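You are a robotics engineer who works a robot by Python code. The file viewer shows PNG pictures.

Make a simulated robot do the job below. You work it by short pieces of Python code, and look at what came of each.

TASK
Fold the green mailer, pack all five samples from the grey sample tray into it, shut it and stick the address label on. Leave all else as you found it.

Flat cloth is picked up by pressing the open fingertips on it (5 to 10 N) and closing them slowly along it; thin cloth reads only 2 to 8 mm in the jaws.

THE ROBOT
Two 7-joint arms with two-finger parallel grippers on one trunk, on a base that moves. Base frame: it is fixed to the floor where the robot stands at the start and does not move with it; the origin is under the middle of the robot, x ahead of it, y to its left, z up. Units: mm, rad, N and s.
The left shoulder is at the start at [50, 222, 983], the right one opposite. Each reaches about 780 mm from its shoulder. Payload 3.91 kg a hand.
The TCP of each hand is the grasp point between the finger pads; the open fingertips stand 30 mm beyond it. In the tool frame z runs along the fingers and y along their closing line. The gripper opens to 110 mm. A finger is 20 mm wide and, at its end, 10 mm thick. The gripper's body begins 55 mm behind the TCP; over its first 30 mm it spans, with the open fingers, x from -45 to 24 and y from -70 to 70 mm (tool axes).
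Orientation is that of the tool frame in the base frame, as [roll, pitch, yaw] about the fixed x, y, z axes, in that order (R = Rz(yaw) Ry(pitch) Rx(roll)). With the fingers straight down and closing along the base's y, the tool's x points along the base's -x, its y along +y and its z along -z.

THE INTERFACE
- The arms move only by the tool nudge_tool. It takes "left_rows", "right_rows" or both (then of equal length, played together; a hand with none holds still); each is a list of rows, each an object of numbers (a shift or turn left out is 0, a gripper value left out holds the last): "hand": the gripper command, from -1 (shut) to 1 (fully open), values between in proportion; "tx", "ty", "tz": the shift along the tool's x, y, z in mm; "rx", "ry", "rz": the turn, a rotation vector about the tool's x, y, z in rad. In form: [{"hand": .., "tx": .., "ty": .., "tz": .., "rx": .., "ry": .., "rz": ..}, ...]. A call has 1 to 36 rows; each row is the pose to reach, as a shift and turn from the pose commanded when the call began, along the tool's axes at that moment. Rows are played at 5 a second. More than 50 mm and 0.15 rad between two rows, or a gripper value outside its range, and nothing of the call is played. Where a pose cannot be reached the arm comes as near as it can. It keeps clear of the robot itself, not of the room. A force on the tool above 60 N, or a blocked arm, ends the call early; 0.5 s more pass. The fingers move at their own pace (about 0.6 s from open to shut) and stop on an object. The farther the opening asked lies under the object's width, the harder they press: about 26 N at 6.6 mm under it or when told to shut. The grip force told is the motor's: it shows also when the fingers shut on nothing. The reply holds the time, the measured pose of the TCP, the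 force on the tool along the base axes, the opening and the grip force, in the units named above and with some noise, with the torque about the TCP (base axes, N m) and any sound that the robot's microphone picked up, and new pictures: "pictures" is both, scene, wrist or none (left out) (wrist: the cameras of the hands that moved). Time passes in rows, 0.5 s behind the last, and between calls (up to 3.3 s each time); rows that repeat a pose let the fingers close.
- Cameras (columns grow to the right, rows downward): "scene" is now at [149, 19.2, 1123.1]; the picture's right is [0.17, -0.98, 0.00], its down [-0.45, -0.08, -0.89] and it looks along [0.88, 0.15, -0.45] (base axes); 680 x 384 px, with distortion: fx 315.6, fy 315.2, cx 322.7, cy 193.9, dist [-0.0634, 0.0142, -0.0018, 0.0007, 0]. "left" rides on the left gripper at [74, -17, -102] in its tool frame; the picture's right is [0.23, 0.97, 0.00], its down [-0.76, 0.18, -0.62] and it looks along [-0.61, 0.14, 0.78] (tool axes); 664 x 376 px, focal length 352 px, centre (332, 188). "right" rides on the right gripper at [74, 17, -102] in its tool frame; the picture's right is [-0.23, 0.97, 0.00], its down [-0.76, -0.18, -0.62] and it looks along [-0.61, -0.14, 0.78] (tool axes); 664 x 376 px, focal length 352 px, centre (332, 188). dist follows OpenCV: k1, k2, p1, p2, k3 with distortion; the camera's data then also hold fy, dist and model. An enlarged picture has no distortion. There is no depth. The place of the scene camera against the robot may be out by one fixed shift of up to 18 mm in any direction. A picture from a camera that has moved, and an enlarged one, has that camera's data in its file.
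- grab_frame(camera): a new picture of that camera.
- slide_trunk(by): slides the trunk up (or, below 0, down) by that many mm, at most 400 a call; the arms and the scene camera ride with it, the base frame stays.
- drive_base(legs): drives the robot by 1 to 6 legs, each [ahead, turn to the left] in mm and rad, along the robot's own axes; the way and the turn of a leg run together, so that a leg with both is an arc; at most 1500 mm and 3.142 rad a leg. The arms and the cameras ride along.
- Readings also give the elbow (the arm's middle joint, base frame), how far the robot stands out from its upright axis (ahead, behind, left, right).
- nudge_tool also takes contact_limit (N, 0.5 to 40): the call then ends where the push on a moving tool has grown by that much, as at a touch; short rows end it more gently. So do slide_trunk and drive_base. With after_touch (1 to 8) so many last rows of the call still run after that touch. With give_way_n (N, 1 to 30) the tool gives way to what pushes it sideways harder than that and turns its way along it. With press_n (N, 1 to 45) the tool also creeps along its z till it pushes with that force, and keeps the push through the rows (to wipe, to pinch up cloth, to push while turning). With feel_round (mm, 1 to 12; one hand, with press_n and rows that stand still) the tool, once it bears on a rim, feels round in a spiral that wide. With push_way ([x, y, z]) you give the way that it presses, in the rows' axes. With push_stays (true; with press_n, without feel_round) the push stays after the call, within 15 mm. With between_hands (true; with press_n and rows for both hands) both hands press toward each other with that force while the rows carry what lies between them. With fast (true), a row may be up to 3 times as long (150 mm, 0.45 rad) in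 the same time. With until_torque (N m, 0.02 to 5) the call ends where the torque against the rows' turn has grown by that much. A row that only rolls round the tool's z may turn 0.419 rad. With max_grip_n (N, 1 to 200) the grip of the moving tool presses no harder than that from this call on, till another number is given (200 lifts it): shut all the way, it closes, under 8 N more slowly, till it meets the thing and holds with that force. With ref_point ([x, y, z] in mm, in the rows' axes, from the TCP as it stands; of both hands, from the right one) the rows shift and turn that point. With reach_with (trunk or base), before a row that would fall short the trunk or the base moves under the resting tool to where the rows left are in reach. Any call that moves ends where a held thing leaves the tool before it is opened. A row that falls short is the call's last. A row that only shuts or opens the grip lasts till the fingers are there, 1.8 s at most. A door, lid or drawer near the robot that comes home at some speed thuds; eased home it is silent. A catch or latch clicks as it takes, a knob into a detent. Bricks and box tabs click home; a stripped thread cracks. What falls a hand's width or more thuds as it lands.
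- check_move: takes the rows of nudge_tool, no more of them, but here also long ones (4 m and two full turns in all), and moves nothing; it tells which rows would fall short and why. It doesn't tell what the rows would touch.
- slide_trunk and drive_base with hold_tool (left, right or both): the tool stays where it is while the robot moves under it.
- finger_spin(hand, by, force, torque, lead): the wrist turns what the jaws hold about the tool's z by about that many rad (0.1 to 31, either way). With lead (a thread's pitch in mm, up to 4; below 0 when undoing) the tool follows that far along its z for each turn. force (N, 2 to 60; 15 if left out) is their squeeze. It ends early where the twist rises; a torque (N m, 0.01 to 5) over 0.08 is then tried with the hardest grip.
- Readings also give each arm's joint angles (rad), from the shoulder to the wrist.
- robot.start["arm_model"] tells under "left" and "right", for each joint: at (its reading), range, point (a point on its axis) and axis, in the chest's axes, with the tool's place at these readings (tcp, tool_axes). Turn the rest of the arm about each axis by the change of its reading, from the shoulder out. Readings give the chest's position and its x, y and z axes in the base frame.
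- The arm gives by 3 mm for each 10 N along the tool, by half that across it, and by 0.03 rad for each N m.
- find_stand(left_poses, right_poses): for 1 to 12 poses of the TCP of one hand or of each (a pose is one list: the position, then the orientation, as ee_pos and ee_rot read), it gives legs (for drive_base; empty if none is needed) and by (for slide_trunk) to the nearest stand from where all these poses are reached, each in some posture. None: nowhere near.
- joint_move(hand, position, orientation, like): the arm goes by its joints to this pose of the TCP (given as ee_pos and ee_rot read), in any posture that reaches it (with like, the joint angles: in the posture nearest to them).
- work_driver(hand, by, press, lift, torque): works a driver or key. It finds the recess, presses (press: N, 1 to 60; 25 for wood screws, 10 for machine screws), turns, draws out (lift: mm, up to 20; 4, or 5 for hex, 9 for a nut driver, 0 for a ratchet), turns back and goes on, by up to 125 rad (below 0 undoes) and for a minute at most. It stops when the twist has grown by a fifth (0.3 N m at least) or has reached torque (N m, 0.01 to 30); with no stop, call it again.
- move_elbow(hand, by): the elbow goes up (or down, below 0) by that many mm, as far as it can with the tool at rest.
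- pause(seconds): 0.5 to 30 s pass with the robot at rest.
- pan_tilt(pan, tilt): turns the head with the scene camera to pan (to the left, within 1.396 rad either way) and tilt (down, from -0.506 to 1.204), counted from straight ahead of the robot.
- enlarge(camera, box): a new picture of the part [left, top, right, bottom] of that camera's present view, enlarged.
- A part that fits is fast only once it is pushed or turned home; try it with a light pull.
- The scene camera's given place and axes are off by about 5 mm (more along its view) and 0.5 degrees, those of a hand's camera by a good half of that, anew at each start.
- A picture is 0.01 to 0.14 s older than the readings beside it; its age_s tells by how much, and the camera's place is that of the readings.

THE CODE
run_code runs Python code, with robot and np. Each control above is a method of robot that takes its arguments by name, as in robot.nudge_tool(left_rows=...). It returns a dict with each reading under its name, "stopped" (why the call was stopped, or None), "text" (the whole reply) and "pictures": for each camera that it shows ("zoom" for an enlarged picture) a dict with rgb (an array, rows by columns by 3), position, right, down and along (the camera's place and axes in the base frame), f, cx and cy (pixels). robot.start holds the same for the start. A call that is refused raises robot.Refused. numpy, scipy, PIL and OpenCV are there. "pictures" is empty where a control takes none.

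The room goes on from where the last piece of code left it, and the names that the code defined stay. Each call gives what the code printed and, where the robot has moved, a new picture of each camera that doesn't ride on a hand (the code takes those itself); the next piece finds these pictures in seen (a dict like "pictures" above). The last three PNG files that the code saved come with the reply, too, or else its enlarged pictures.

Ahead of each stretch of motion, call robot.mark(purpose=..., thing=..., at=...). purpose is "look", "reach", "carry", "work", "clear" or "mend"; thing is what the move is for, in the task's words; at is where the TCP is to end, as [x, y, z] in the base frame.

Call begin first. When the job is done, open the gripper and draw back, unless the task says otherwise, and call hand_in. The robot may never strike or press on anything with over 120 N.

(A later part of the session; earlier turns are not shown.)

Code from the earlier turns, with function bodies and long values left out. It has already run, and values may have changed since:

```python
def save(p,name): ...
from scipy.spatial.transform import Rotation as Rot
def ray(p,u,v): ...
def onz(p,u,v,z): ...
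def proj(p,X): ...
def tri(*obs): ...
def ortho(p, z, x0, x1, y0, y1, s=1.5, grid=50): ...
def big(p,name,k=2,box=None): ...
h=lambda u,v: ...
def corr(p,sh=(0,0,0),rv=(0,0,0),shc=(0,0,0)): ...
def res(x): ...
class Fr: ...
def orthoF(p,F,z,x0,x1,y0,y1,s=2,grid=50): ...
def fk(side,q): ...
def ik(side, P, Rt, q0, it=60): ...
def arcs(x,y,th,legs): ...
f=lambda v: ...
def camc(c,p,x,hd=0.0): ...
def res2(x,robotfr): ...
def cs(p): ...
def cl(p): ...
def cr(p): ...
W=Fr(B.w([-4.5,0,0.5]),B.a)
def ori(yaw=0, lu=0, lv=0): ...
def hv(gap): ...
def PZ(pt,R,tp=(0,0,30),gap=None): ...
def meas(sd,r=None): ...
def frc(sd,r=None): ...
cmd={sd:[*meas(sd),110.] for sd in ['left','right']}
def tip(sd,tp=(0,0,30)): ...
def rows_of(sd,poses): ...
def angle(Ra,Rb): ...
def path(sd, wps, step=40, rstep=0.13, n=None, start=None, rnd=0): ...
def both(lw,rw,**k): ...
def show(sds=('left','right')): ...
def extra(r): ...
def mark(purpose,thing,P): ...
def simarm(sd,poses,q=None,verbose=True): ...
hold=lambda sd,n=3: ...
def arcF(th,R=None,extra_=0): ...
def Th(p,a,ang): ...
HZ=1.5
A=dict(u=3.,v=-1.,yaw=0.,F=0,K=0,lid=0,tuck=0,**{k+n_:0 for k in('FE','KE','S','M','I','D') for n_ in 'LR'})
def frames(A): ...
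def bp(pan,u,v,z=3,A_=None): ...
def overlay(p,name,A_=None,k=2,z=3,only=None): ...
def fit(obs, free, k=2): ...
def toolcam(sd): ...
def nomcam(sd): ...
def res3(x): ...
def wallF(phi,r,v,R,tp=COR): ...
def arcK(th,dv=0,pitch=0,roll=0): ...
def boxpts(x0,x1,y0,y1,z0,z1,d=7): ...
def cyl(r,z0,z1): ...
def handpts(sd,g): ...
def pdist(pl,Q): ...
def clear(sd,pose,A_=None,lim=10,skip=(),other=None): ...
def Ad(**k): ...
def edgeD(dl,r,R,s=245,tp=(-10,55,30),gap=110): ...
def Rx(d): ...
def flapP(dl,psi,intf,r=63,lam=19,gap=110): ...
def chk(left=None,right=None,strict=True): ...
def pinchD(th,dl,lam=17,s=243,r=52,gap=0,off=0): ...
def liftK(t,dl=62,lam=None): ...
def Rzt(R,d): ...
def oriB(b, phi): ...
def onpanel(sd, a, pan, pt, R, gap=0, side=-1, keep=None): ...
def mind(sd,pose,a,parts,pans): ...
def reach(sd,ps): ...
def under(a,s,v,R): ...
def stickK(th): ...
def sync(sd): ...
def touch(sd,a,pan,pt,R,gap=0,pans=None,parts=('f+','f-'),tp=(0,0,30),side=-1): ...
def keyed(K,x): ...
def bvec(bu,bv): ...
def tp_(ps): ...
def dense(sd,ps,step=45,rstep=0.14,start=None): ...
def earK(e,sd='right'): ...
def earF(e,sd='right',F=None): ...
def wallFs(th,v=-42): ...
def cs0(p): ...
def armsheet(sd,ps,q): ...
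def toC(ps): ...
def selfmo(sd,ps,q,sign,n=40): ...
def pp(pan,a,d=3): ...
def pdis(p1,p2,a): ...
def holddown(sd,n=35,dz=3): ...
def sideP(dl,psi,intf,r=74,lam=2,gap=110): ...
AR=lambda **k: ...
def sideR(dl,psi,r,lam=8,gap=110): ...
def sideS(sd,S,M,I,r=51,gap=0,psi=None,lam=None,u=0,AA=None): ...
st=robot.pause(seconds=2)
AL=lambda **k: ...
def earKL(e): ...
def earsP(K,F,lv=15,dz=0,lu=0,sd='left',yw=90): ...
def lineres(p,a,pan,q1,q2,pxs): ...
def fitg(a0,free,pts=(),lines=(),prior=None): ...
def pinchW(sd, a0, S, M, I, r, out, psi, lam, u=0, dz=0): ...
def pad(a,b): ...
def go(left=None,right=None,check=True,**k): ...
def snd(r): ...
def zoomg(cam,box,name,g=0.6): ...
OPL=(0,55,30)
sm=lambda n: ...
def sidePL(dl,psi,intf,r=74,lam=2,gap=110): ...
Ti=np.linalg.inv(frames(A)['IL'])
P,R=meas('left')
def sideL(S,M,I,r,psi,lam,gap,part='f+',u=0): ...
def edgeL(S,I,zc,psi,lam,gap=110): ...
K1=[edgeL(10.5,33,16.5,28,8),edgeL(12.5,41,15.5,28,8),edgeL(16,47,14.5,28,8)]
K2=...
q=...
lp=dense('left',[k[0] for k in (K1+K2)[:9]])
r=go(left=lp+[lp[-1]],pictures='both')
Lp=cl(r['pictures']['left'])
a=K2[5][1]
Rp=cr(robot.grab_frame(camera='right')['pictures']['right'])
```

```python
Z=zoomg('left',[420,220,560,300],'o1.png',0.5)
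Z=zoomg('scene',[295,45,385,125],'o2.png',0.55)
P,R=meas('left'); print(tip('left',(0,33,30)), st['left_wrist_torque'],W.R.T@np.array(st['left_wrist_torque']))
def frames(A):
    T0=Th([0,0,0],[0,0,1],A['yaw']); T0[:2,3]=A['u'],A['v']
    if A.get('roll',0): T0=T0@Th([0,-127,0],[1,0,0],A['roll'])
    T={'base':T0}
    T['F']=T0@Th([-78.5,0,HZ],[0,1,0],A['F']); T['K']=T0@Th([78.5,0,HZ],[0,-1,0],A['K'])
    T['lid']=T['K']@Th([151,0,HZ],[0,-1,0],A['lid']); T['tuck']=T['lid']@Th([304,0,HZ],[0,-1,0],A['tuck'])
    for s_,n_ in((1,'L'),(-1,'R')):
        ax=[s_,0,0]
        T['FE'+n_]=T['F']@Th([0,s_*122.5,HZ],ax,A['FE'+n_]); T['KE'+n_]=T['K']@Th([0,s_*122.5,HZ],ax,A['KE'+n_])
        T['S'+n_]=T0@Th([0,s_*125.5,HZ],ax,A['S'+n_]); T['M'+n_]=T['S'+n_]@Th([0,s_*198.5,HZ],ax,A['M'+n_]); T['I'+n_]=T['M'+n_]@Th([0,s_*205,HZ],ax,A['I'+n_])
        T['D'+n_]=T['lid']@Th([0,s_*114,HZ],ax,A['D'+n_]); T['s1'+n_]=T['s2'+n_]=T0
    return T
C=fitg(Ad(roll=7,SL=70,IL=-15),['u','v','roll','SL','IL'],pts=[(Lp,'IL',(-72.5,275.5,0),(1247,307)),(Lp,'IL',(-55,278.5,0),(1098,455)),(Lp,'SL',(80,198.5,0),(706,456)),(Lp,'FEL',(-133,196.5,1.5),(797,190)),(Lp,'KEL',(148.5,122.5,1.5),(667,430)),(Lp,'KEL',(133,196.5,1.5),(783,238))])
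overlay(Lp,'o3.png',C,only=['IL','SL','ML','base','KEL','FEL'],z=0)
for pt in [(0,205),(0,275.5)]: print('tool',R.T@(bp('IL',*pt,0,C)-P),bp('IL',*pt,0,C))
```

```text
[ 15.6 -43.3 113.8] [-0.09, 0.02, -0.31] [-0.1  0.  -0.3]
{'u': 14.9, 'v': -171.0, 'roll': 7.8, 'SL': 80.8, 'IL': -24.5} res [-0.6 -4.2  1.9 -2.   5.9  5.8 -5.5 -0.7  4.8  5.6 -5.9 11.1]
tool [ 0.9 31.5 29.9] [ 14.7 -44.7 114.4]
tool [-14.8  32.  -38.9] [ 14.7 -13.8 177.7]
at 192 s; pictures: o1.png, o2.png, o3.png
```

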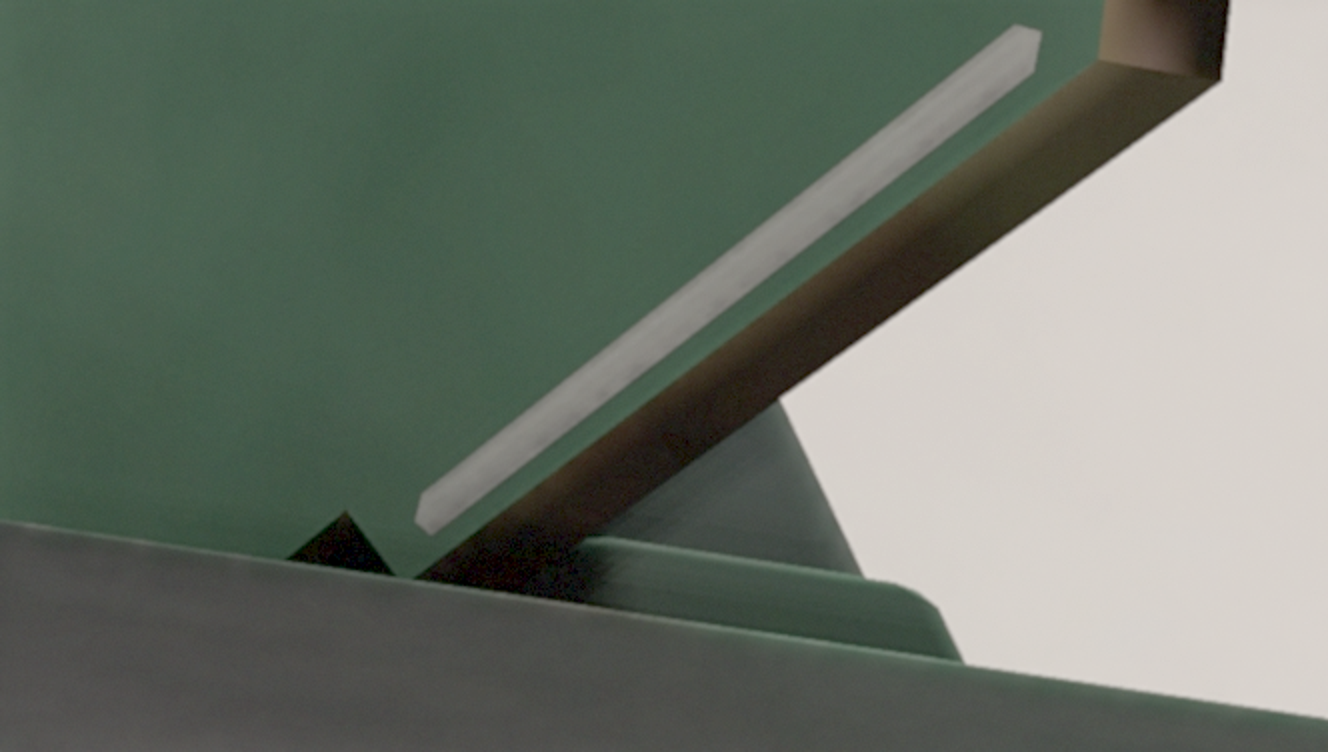

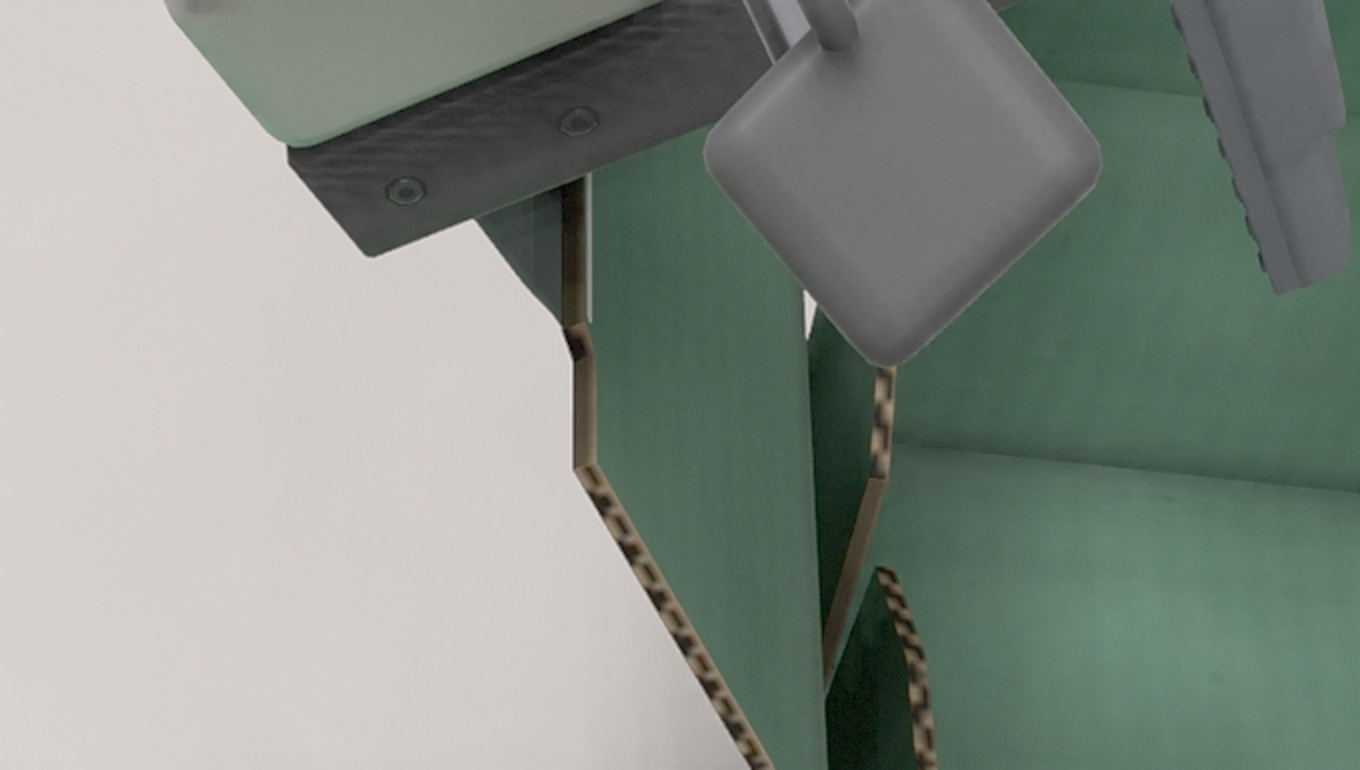

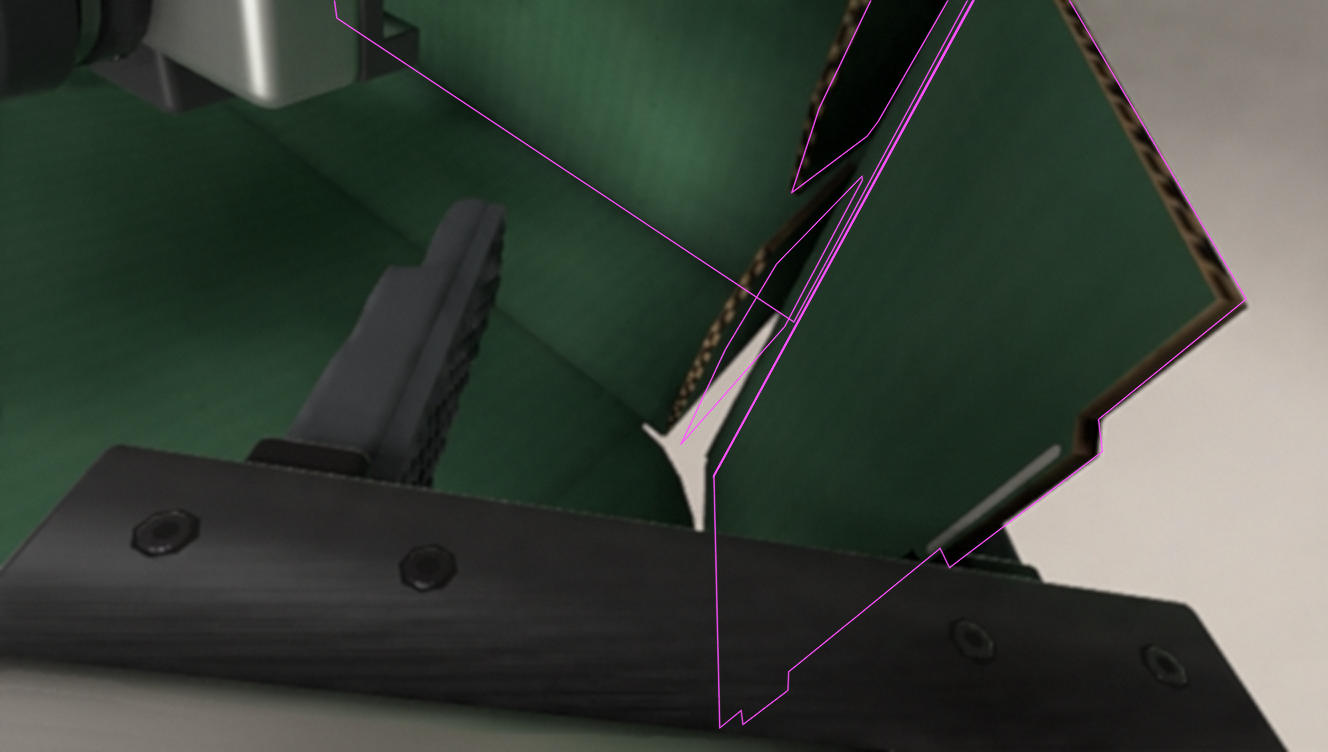

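```python
print(bp('DL',240,177,1.5,C),bp('IL',72.5,275.5,1.5,C))
sync('left'); P,R,g=cmd['left']; g=66
t0=P+R@[0,33,30]; print(t0)
lp=[PZ(t0+d,R,(0,33,30),66) for d in [(-0.5,9,0),(-1,18,1),(-1.5,28,3),(-2,40,6),(-2.5,52,8),(-3,64,8),(-3,66,8)]]
mark('mend','green mailer: free the left inner wall from the lid flap',lp[-1][0])
r=go(left=lp,pictures='both')
Lp=cl(r['pictures']['left']); a=Ad(SL=64,IL=0); overlay(Lp,'o2.png',a,only=['IL','SL','ML','base','KEL','FEL','DL'],z=0)
Z=zoomg('scene',[250,10,450,200],'o1.png',0.7)
```

```text
[ 86.1 -18.5 201.2] [ 87.2 -15.1 178.4]
[ 15.7 -52.9 112.4]
t 194.1 stopped: None []
 left: tip [ 11.1 -15.3 136.5] cmd-meas [ 1.6 -1.5 -1.8] ang 0.5 F [-1.   0.4 -0.2] gap 65.9 grip 0.8 elbow [-98.9 354.8 371.6]
 right: tip [   4.7 -213.7    4.2] cmd-meas [  0.9   2.4 -15.4] ang 0.3 F [-5.2 -6.1 32.9] gap 0.0 grip 18.2 elbow [-187.8 -450.7  254.5]
at 194 s; pictures: scene, o2.png, o1.png
```

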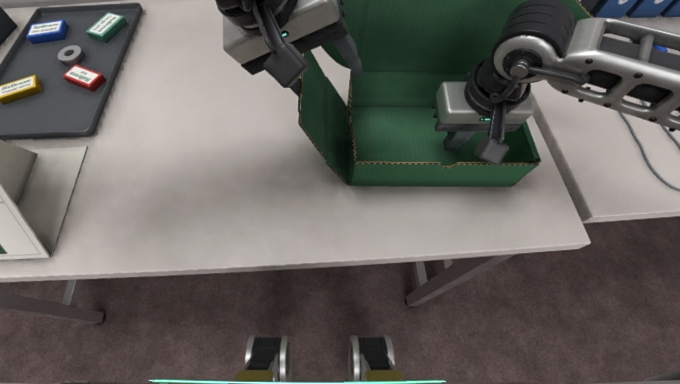

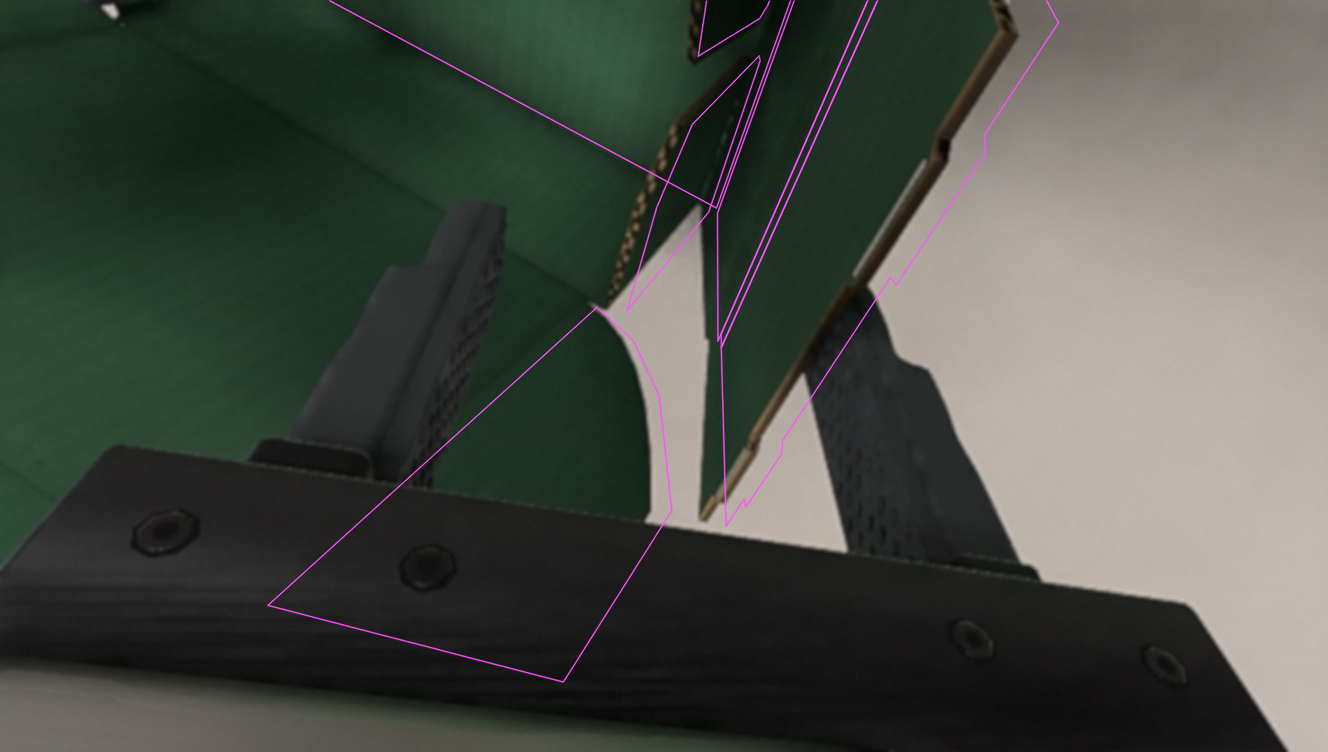

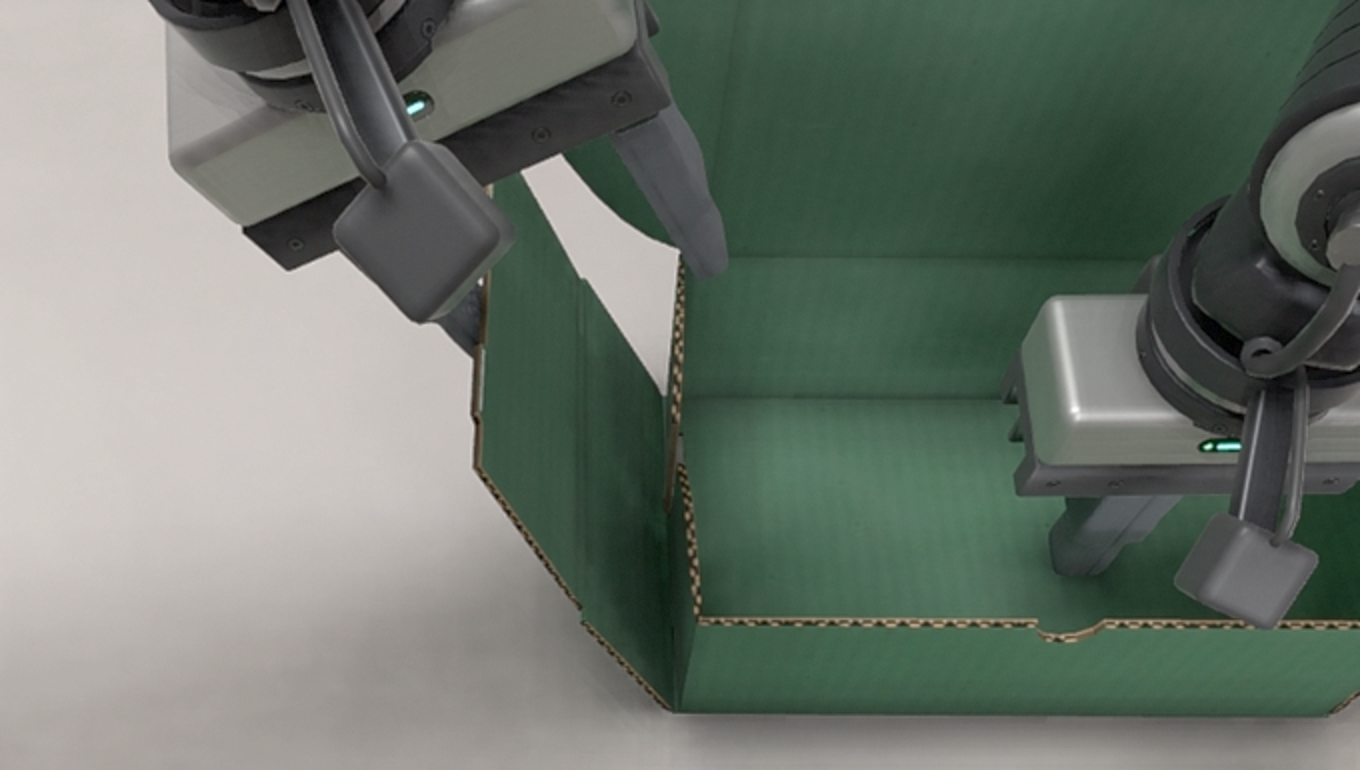

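```python
A.update(SL=64,IL=5,roll=0)
fit([(Lp,'SL',(80,198.5,3),(705,340)),(Lp,'IL',(72.5,275.5,1.5),(703,521)),(Lp,'IL',(-72.5,275.5,0),(1018,35)),(Lp,'IL',(-55,278.5,0),(946,160)),(Lp,'KEL',(148.5,122.5,1.5),(608,308)),(Lp,'KEL',(133,196.5,1.5),(676,124)),(Lp,'FEL',(-133,196.5,1.5),(693,62)),(Lp,'base',(79,124,3),(698,207))],['u','v','SL','IL','K','KEL'])
Sx=cs(robot.grab_frame(camera='scene')['pictures']['scene']); overlay(Sx,'o1.png'); overlay(Lp,'o2.png',z=1.5)
tr=tip('right'); print(tr)
for ln in (6,10,13,16):
    ps=PZ(tr,ori(0,ln,0),gap=0); q=simarm('right',[ps],verbose=False)
    # lid angle at which it just touches
    for lid in np.arange(20,-15,-1):
        c=[x for x in clear('right',ps,Ad(lid=lid),lim=0.5,skip=('base',)) if 'table' not in x]
        if not c: break
    print(ln,lid,A['K']+lid,clear('right',ps,Ad(lid=lid),lim=8,skip=('base',)),np.round(q,2))
```

```text
{'u': 15.3, 'v': -171.1, 'SL': 62.9, 'IL': 3.5, 'K': 85.1, 'KEL': 89.6} res [-0.   0.8  1.2  1.4 -1.3 -0.8  1.  -0.4  4.   0.9  0.  -0.  -5.2 -1.4
  2.3  2.9]
[   4.7 -213.7    4.2]
6 11 96.07450780306557 ['f+-table 3', 'f--table 3', 'wrist-tuck 1'] [ 1.2  0.8 -1.4  1.7 -1.8  1.6 -2.2]
10 5 90.07450780306557 ['f+-table 2', 'f--table 2', 'wrist-tuck 3'] [ 1.2  0.8 -1.4  1.7 -1.7  1.6 -2.3]
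13 1 86.07450780306557 ['f+-table 2', 'f--table 2', 'wrist-lid 6', 'wrist-tuck 2'] [ 1.2  0.8 -1.4  1.6 -1.7  1.6 -2.3]
16 -3 82.07450780306557 ['f+-table 1', 'f--table 1', 'wrist-lid 4', 'wrist-tuck 1'] [ 1.2  0.7 -1.4  1.5 -1.6  1.7 -2.3]
at 194 s; pictures: o1.png, o2.png
```

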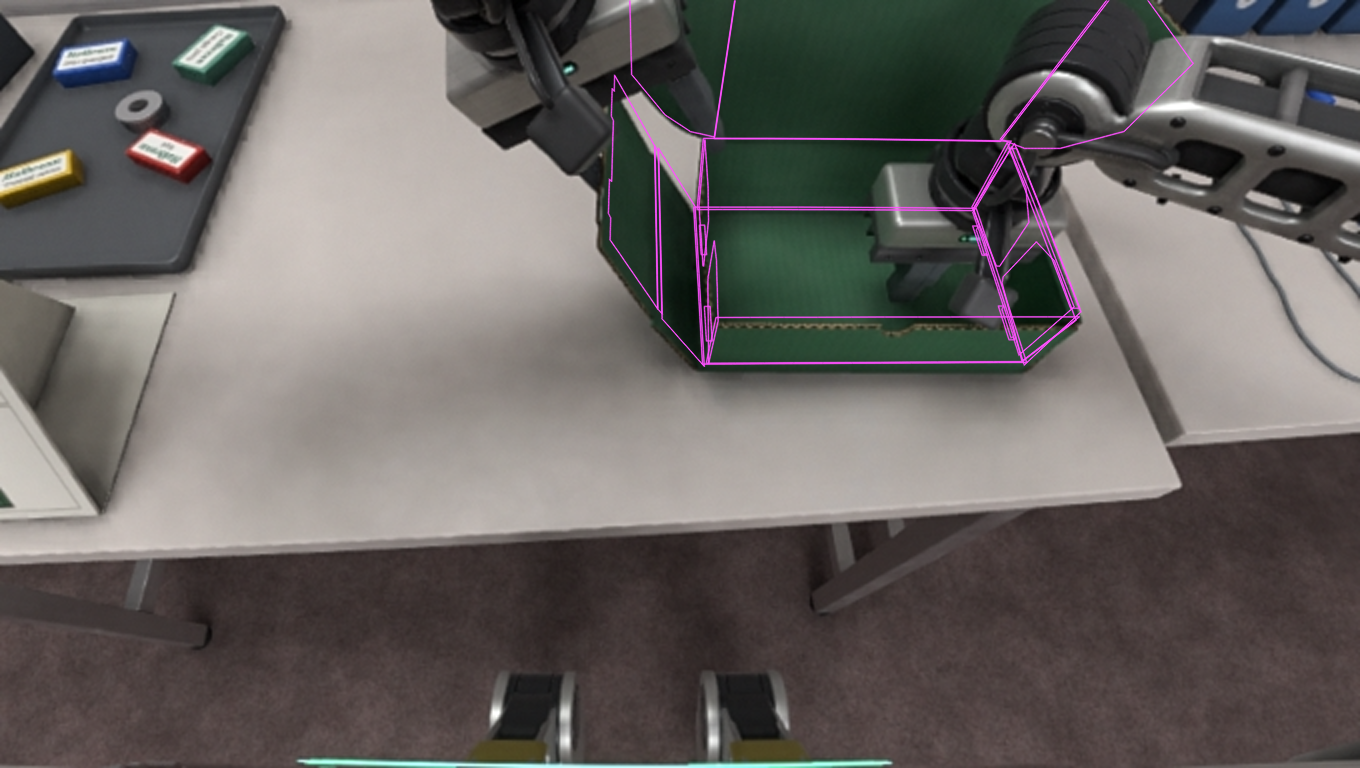

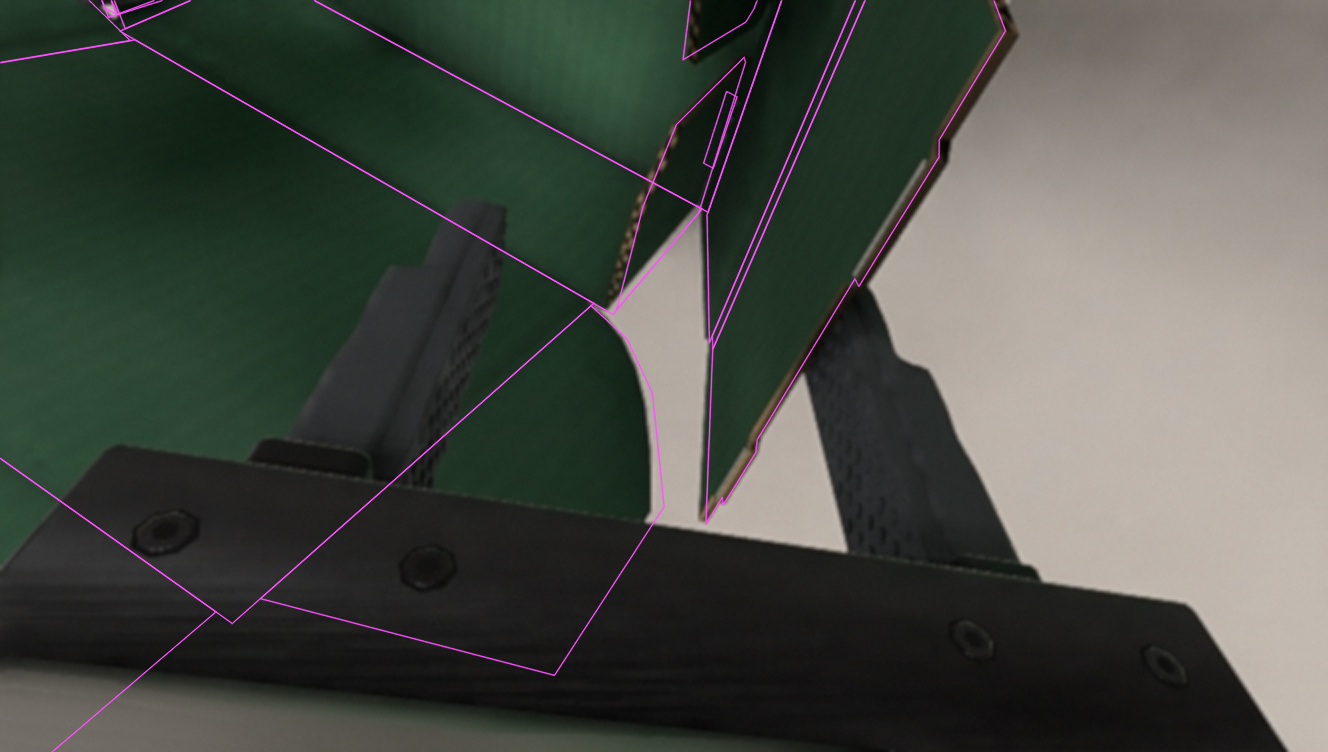

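```python
sync('right'); P,R,g=cmd['right']; tc=tp_(cmd['right'])
R_=[PZ(tc,ori(0,ln,0),gap=0) for ln in (-5,-1,3,6.5,9.5,11.5,12.5,12.5)]
mark('mend','green mailer: ease the lid upright',R_[-1][0])
r=go(right=R_,press_n=28,push_stays=True,push_way=[float(v) for v in R.T@[0,0,-1.]])
Lp=cl(robot.grab_frame(camera='left')['pictures']['left']); overlay(Lp,'o2.png',Ad(lid=3),z=1.5)
Sx=cs(robot.grab_frame(camera='scene')['pictures']['scene']); overlay(Sx,'o1.png',Ad(lid=3))
```

```text
t 195.8 stopped: None []
 left: tip [ 10.7 -16.8 137. ] cmd-meas [ 2.  -0.  -2.3] ang 0.5 F [0.7 0.5 0.1] gap 65.9 grip 0.6 elbow [-99.6 358.3 367.7]
 right: tip [   5.8 -213.4    4.8] cmd-meas [  1.7   3.1 -14.1] ang 0.0 F [-5.  -7.8 31.6] gap 0.0 grip 18.5 elbow [-155.2 -414.7  250.3]
at 196 s; pictures: scene, o2.png, o1.png
```

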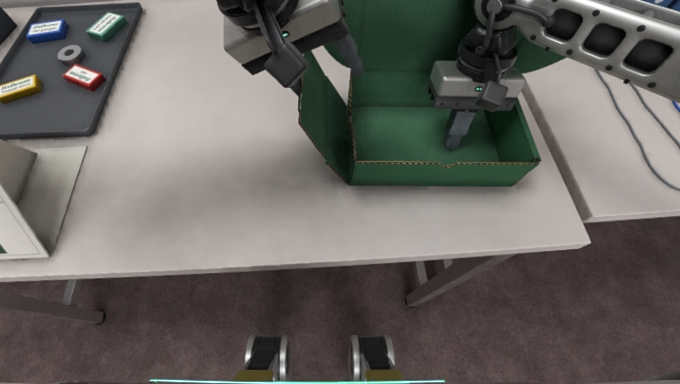

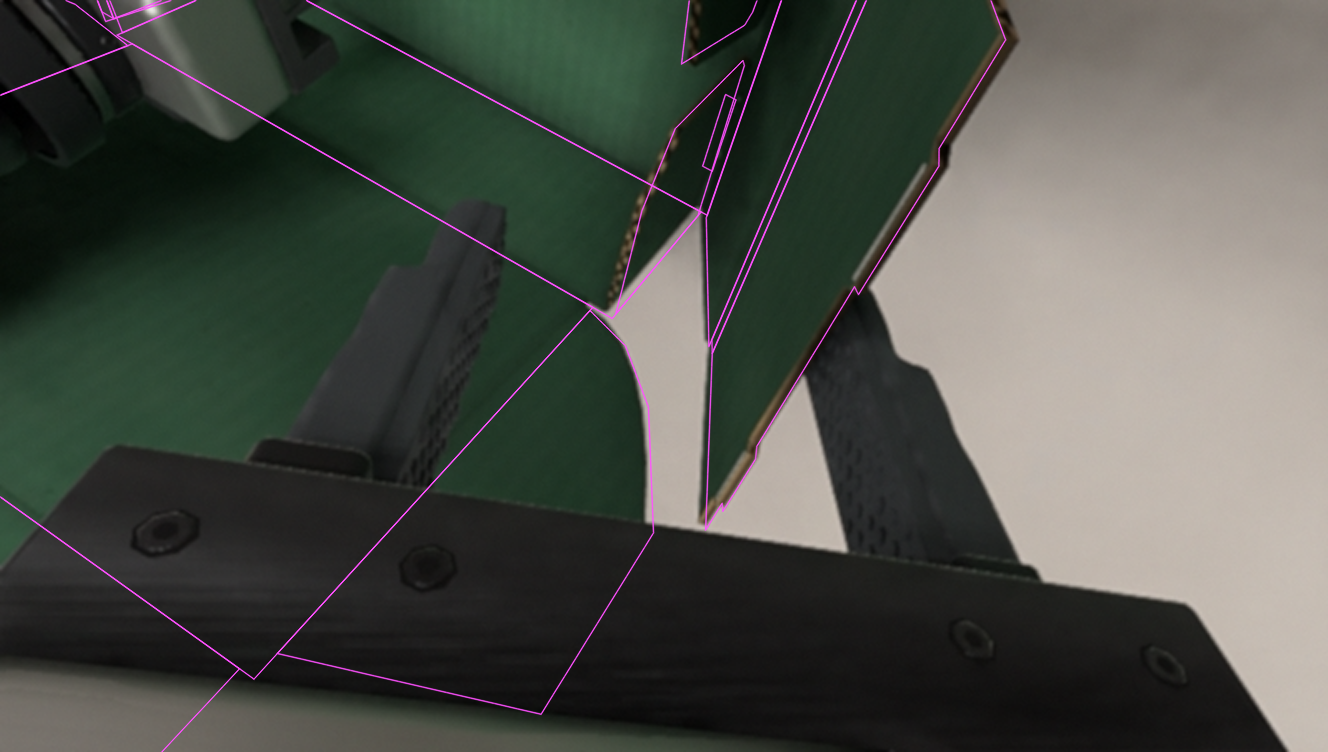

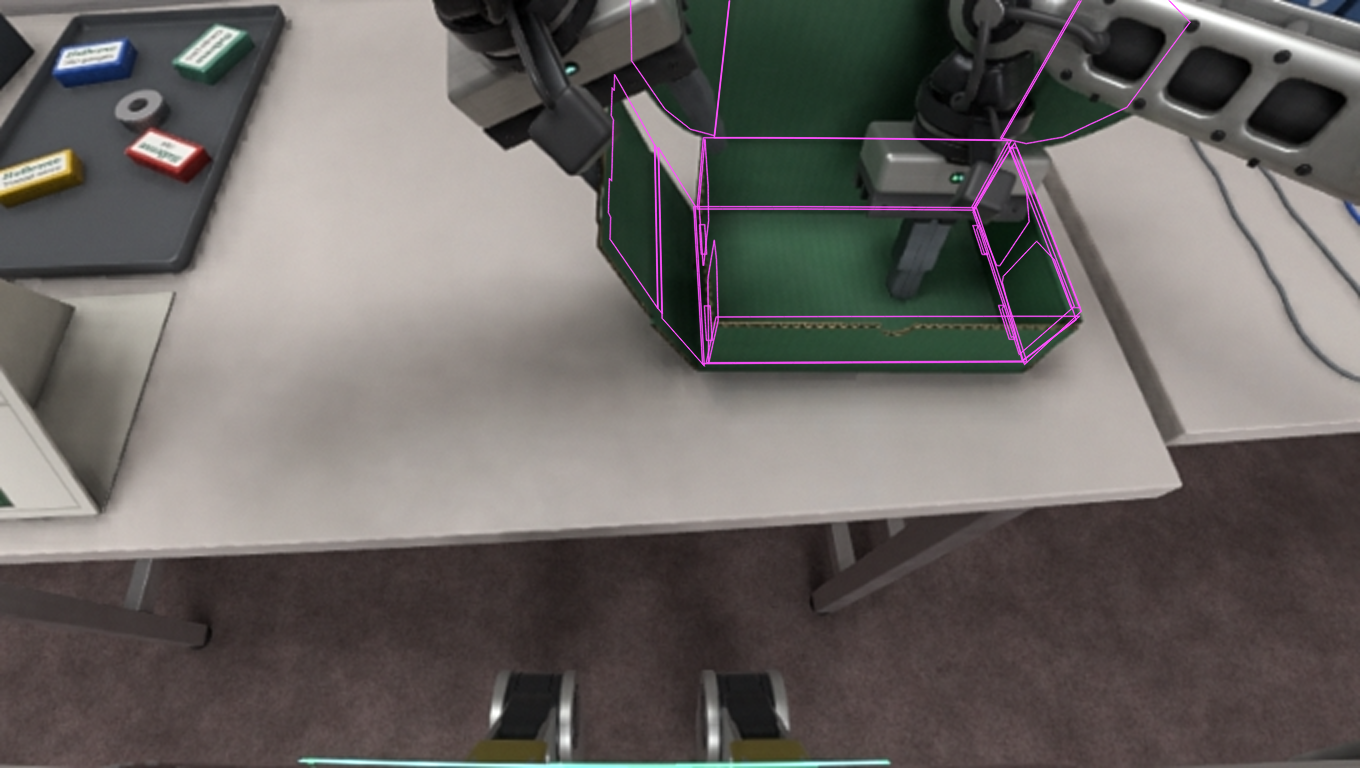

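```python
A.update(lid=4); sync('left')
K2=[sideL(S,0,I,r,psi,lam,g,u=-3) for S,I,r,psi,lam,g in [(69,3.5,55,26,13,66),(76,3.5,55,26,13,66),(83,3.5,55,26,13,66),(89,5,55,26,13,62),(91,16,55,26,13,58),(91,29,55,26,14,54),(90,43,54,26,14,50),(89,57,53,26,15,46),(88,70,52,26,15,42)]]
for ps,a in K2:
    print(round(a['SL']+a['IL']),(ps[0]+ps[1]@[0,ps[2]/2,30]).round(),round(reach('left',ps)),clear('left',ps,a,lim=10,skip=(('f+','IL'),),other=tuple(cmd['right'])))
print(tip('left',(0,33,30)))
lp=[k[0] for k in K2[:3]]
mark('work','green mailer: raise the left side wall',lp[-1][0])
r=go(left=lp,contact_limit=6,pictures='both')
Lp=cl(r['pictures']['left']); overlay(Lp,'o2.png',K2[2][1],only=['IL','SL','ML','base','KEL','FEL','DL'],z=1.5)
Z=zoomg('scene',[250,10,450,200],'o1.png',0.7)
```

```text
72 [ 12.   1. 128.] 366 []
80 [ 12. -14. 132.] 373 []
86 [ 12. -30. 135.] 381 []
94 [ 12. -45. 136.] 388 []
107 [ 12. -60. 134.] 395 []
120 [ 12. -71. 130.] 397 []
133 [ 12. -80. 123.] 401 []
146 [ 12. -86. 114.] 401 ['f--other 17']
158 [ 12. -89. 105.] 402 ['f--other 15']
[ 10.7  12.9 122.6]
t 198.1 stopped: None []
 left: tip [ 12.2 -58.3 149.5] cmd-meas [ 0.1 -1.5  0.1] ang 0.1 F [ 0.6  0.5 -0.1] gap 66.0 grip 0.2 elbow [-83.9 316.3 371.9]
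 right: tip [   5.8 -213.3    4.8] cmd-meas [  1.6   3.  -14.1] ang 0.1 F [-5.2 -7.3 32.9] gap 0.0 grip 18.7 elbow [-155.2 -414.7  250.3]
at 198 s; pictures: scene, o2.png, o1.png
```

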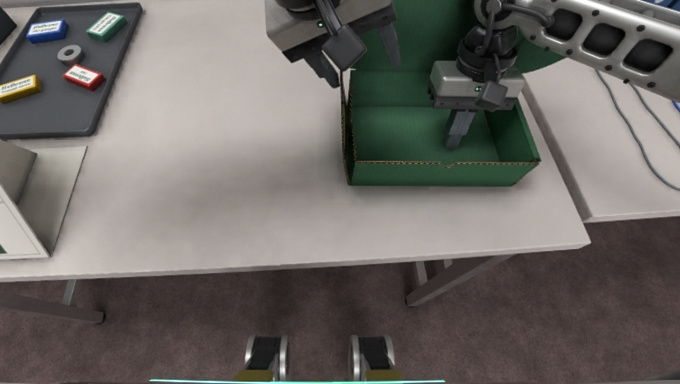

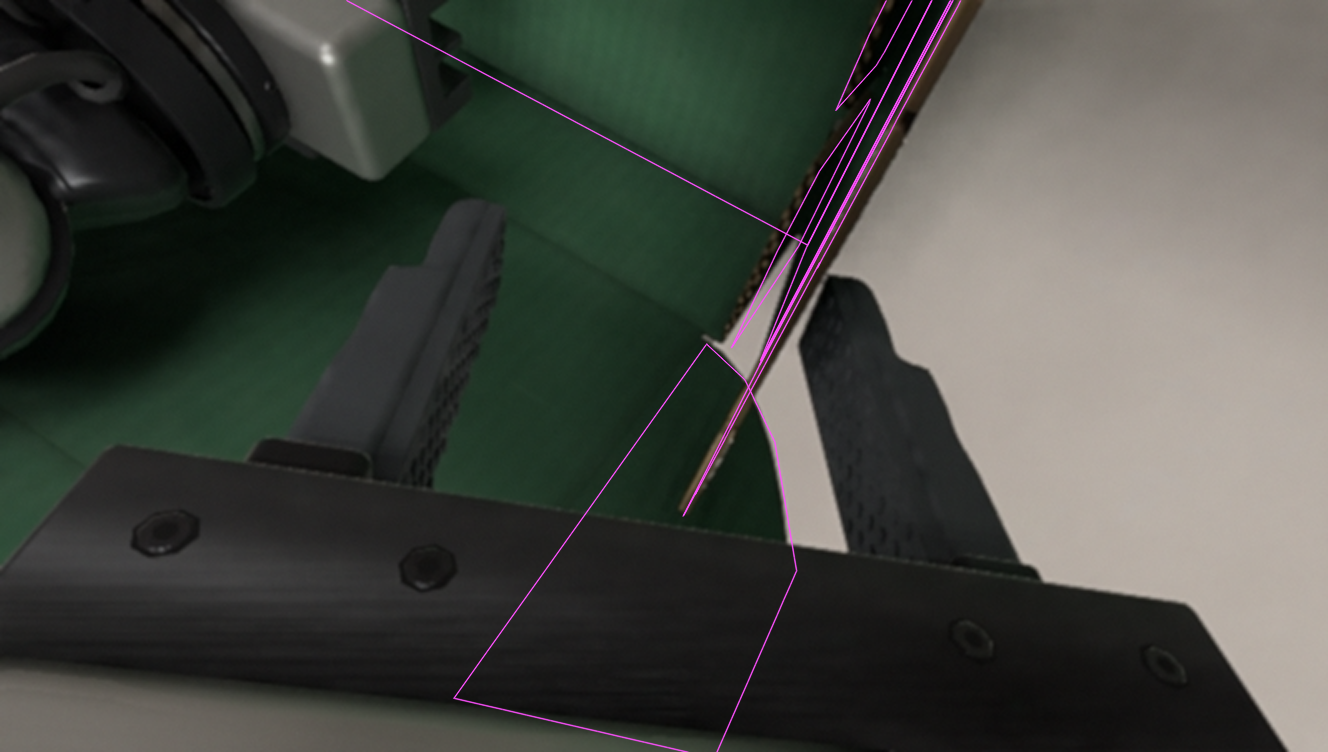

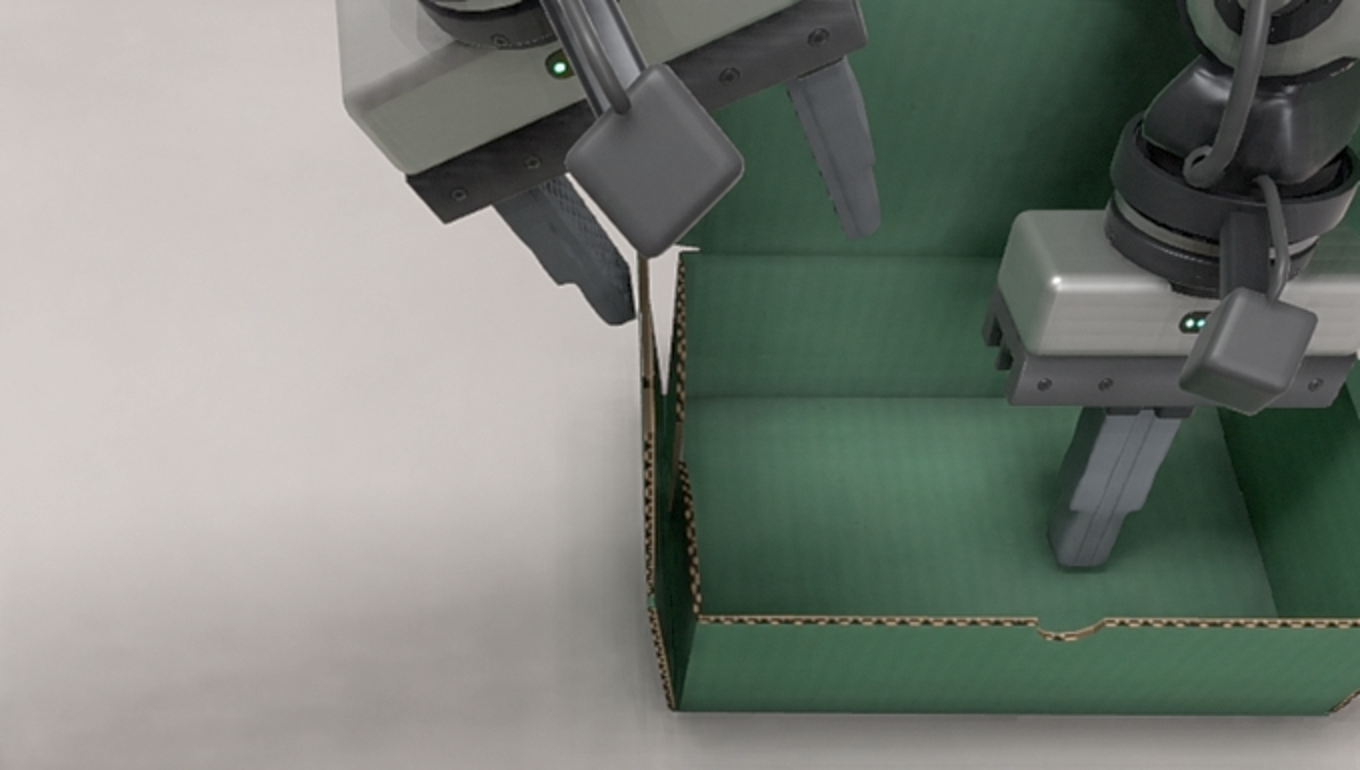

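```python
K2=[sideL(S,0,I,r,psi,lam,g,u=-3) for S,I,r,psi,lam,g in [(89,5,55,26,13,61),(91,16,55,26,13,56),(91,29,55,26,14,51),(90,43,54,26,14,46),(89,57,53,26,15,41),(88,70,52,26,15,36)]]
lp=[k[0] for k in K2]
mark('work','green mailer: fold the left inner wall over the ears',lp[-1][0])
r=go(left=lp+[lp[-1]],pictures='both')
Lp=cl(r['pictures']['left']); overlay(Lp,'o2.png',K2[-1][1],only=['IL','SL','ML','base','KEL','FEL','DL'],z=0)
Z=zoomg('scene',[270,30,470,200],'o1.png',0.7)
```

```text
t 199.8 stopped: None []
 left: tip [  12.7 -105.2  113.7] cmd-meas [-0.7 -0.3 -0.9] ang 0.5 F [ 0.4 -0.4  3.2] gap 35.2 grip 0.1 elbow [-72.7 273.6 360.2]
 right: tip [   5.9 -213.3    4.8] cmd-meas [  1.6   3.  -14.1] ang 0.2 F [-5.5 -7.6 32.7] gap 0.0 grip 17.7 elbow [-155.2 -414.7  250.3]
at 200 s; pictures: scene, o2.png, o1.png
```

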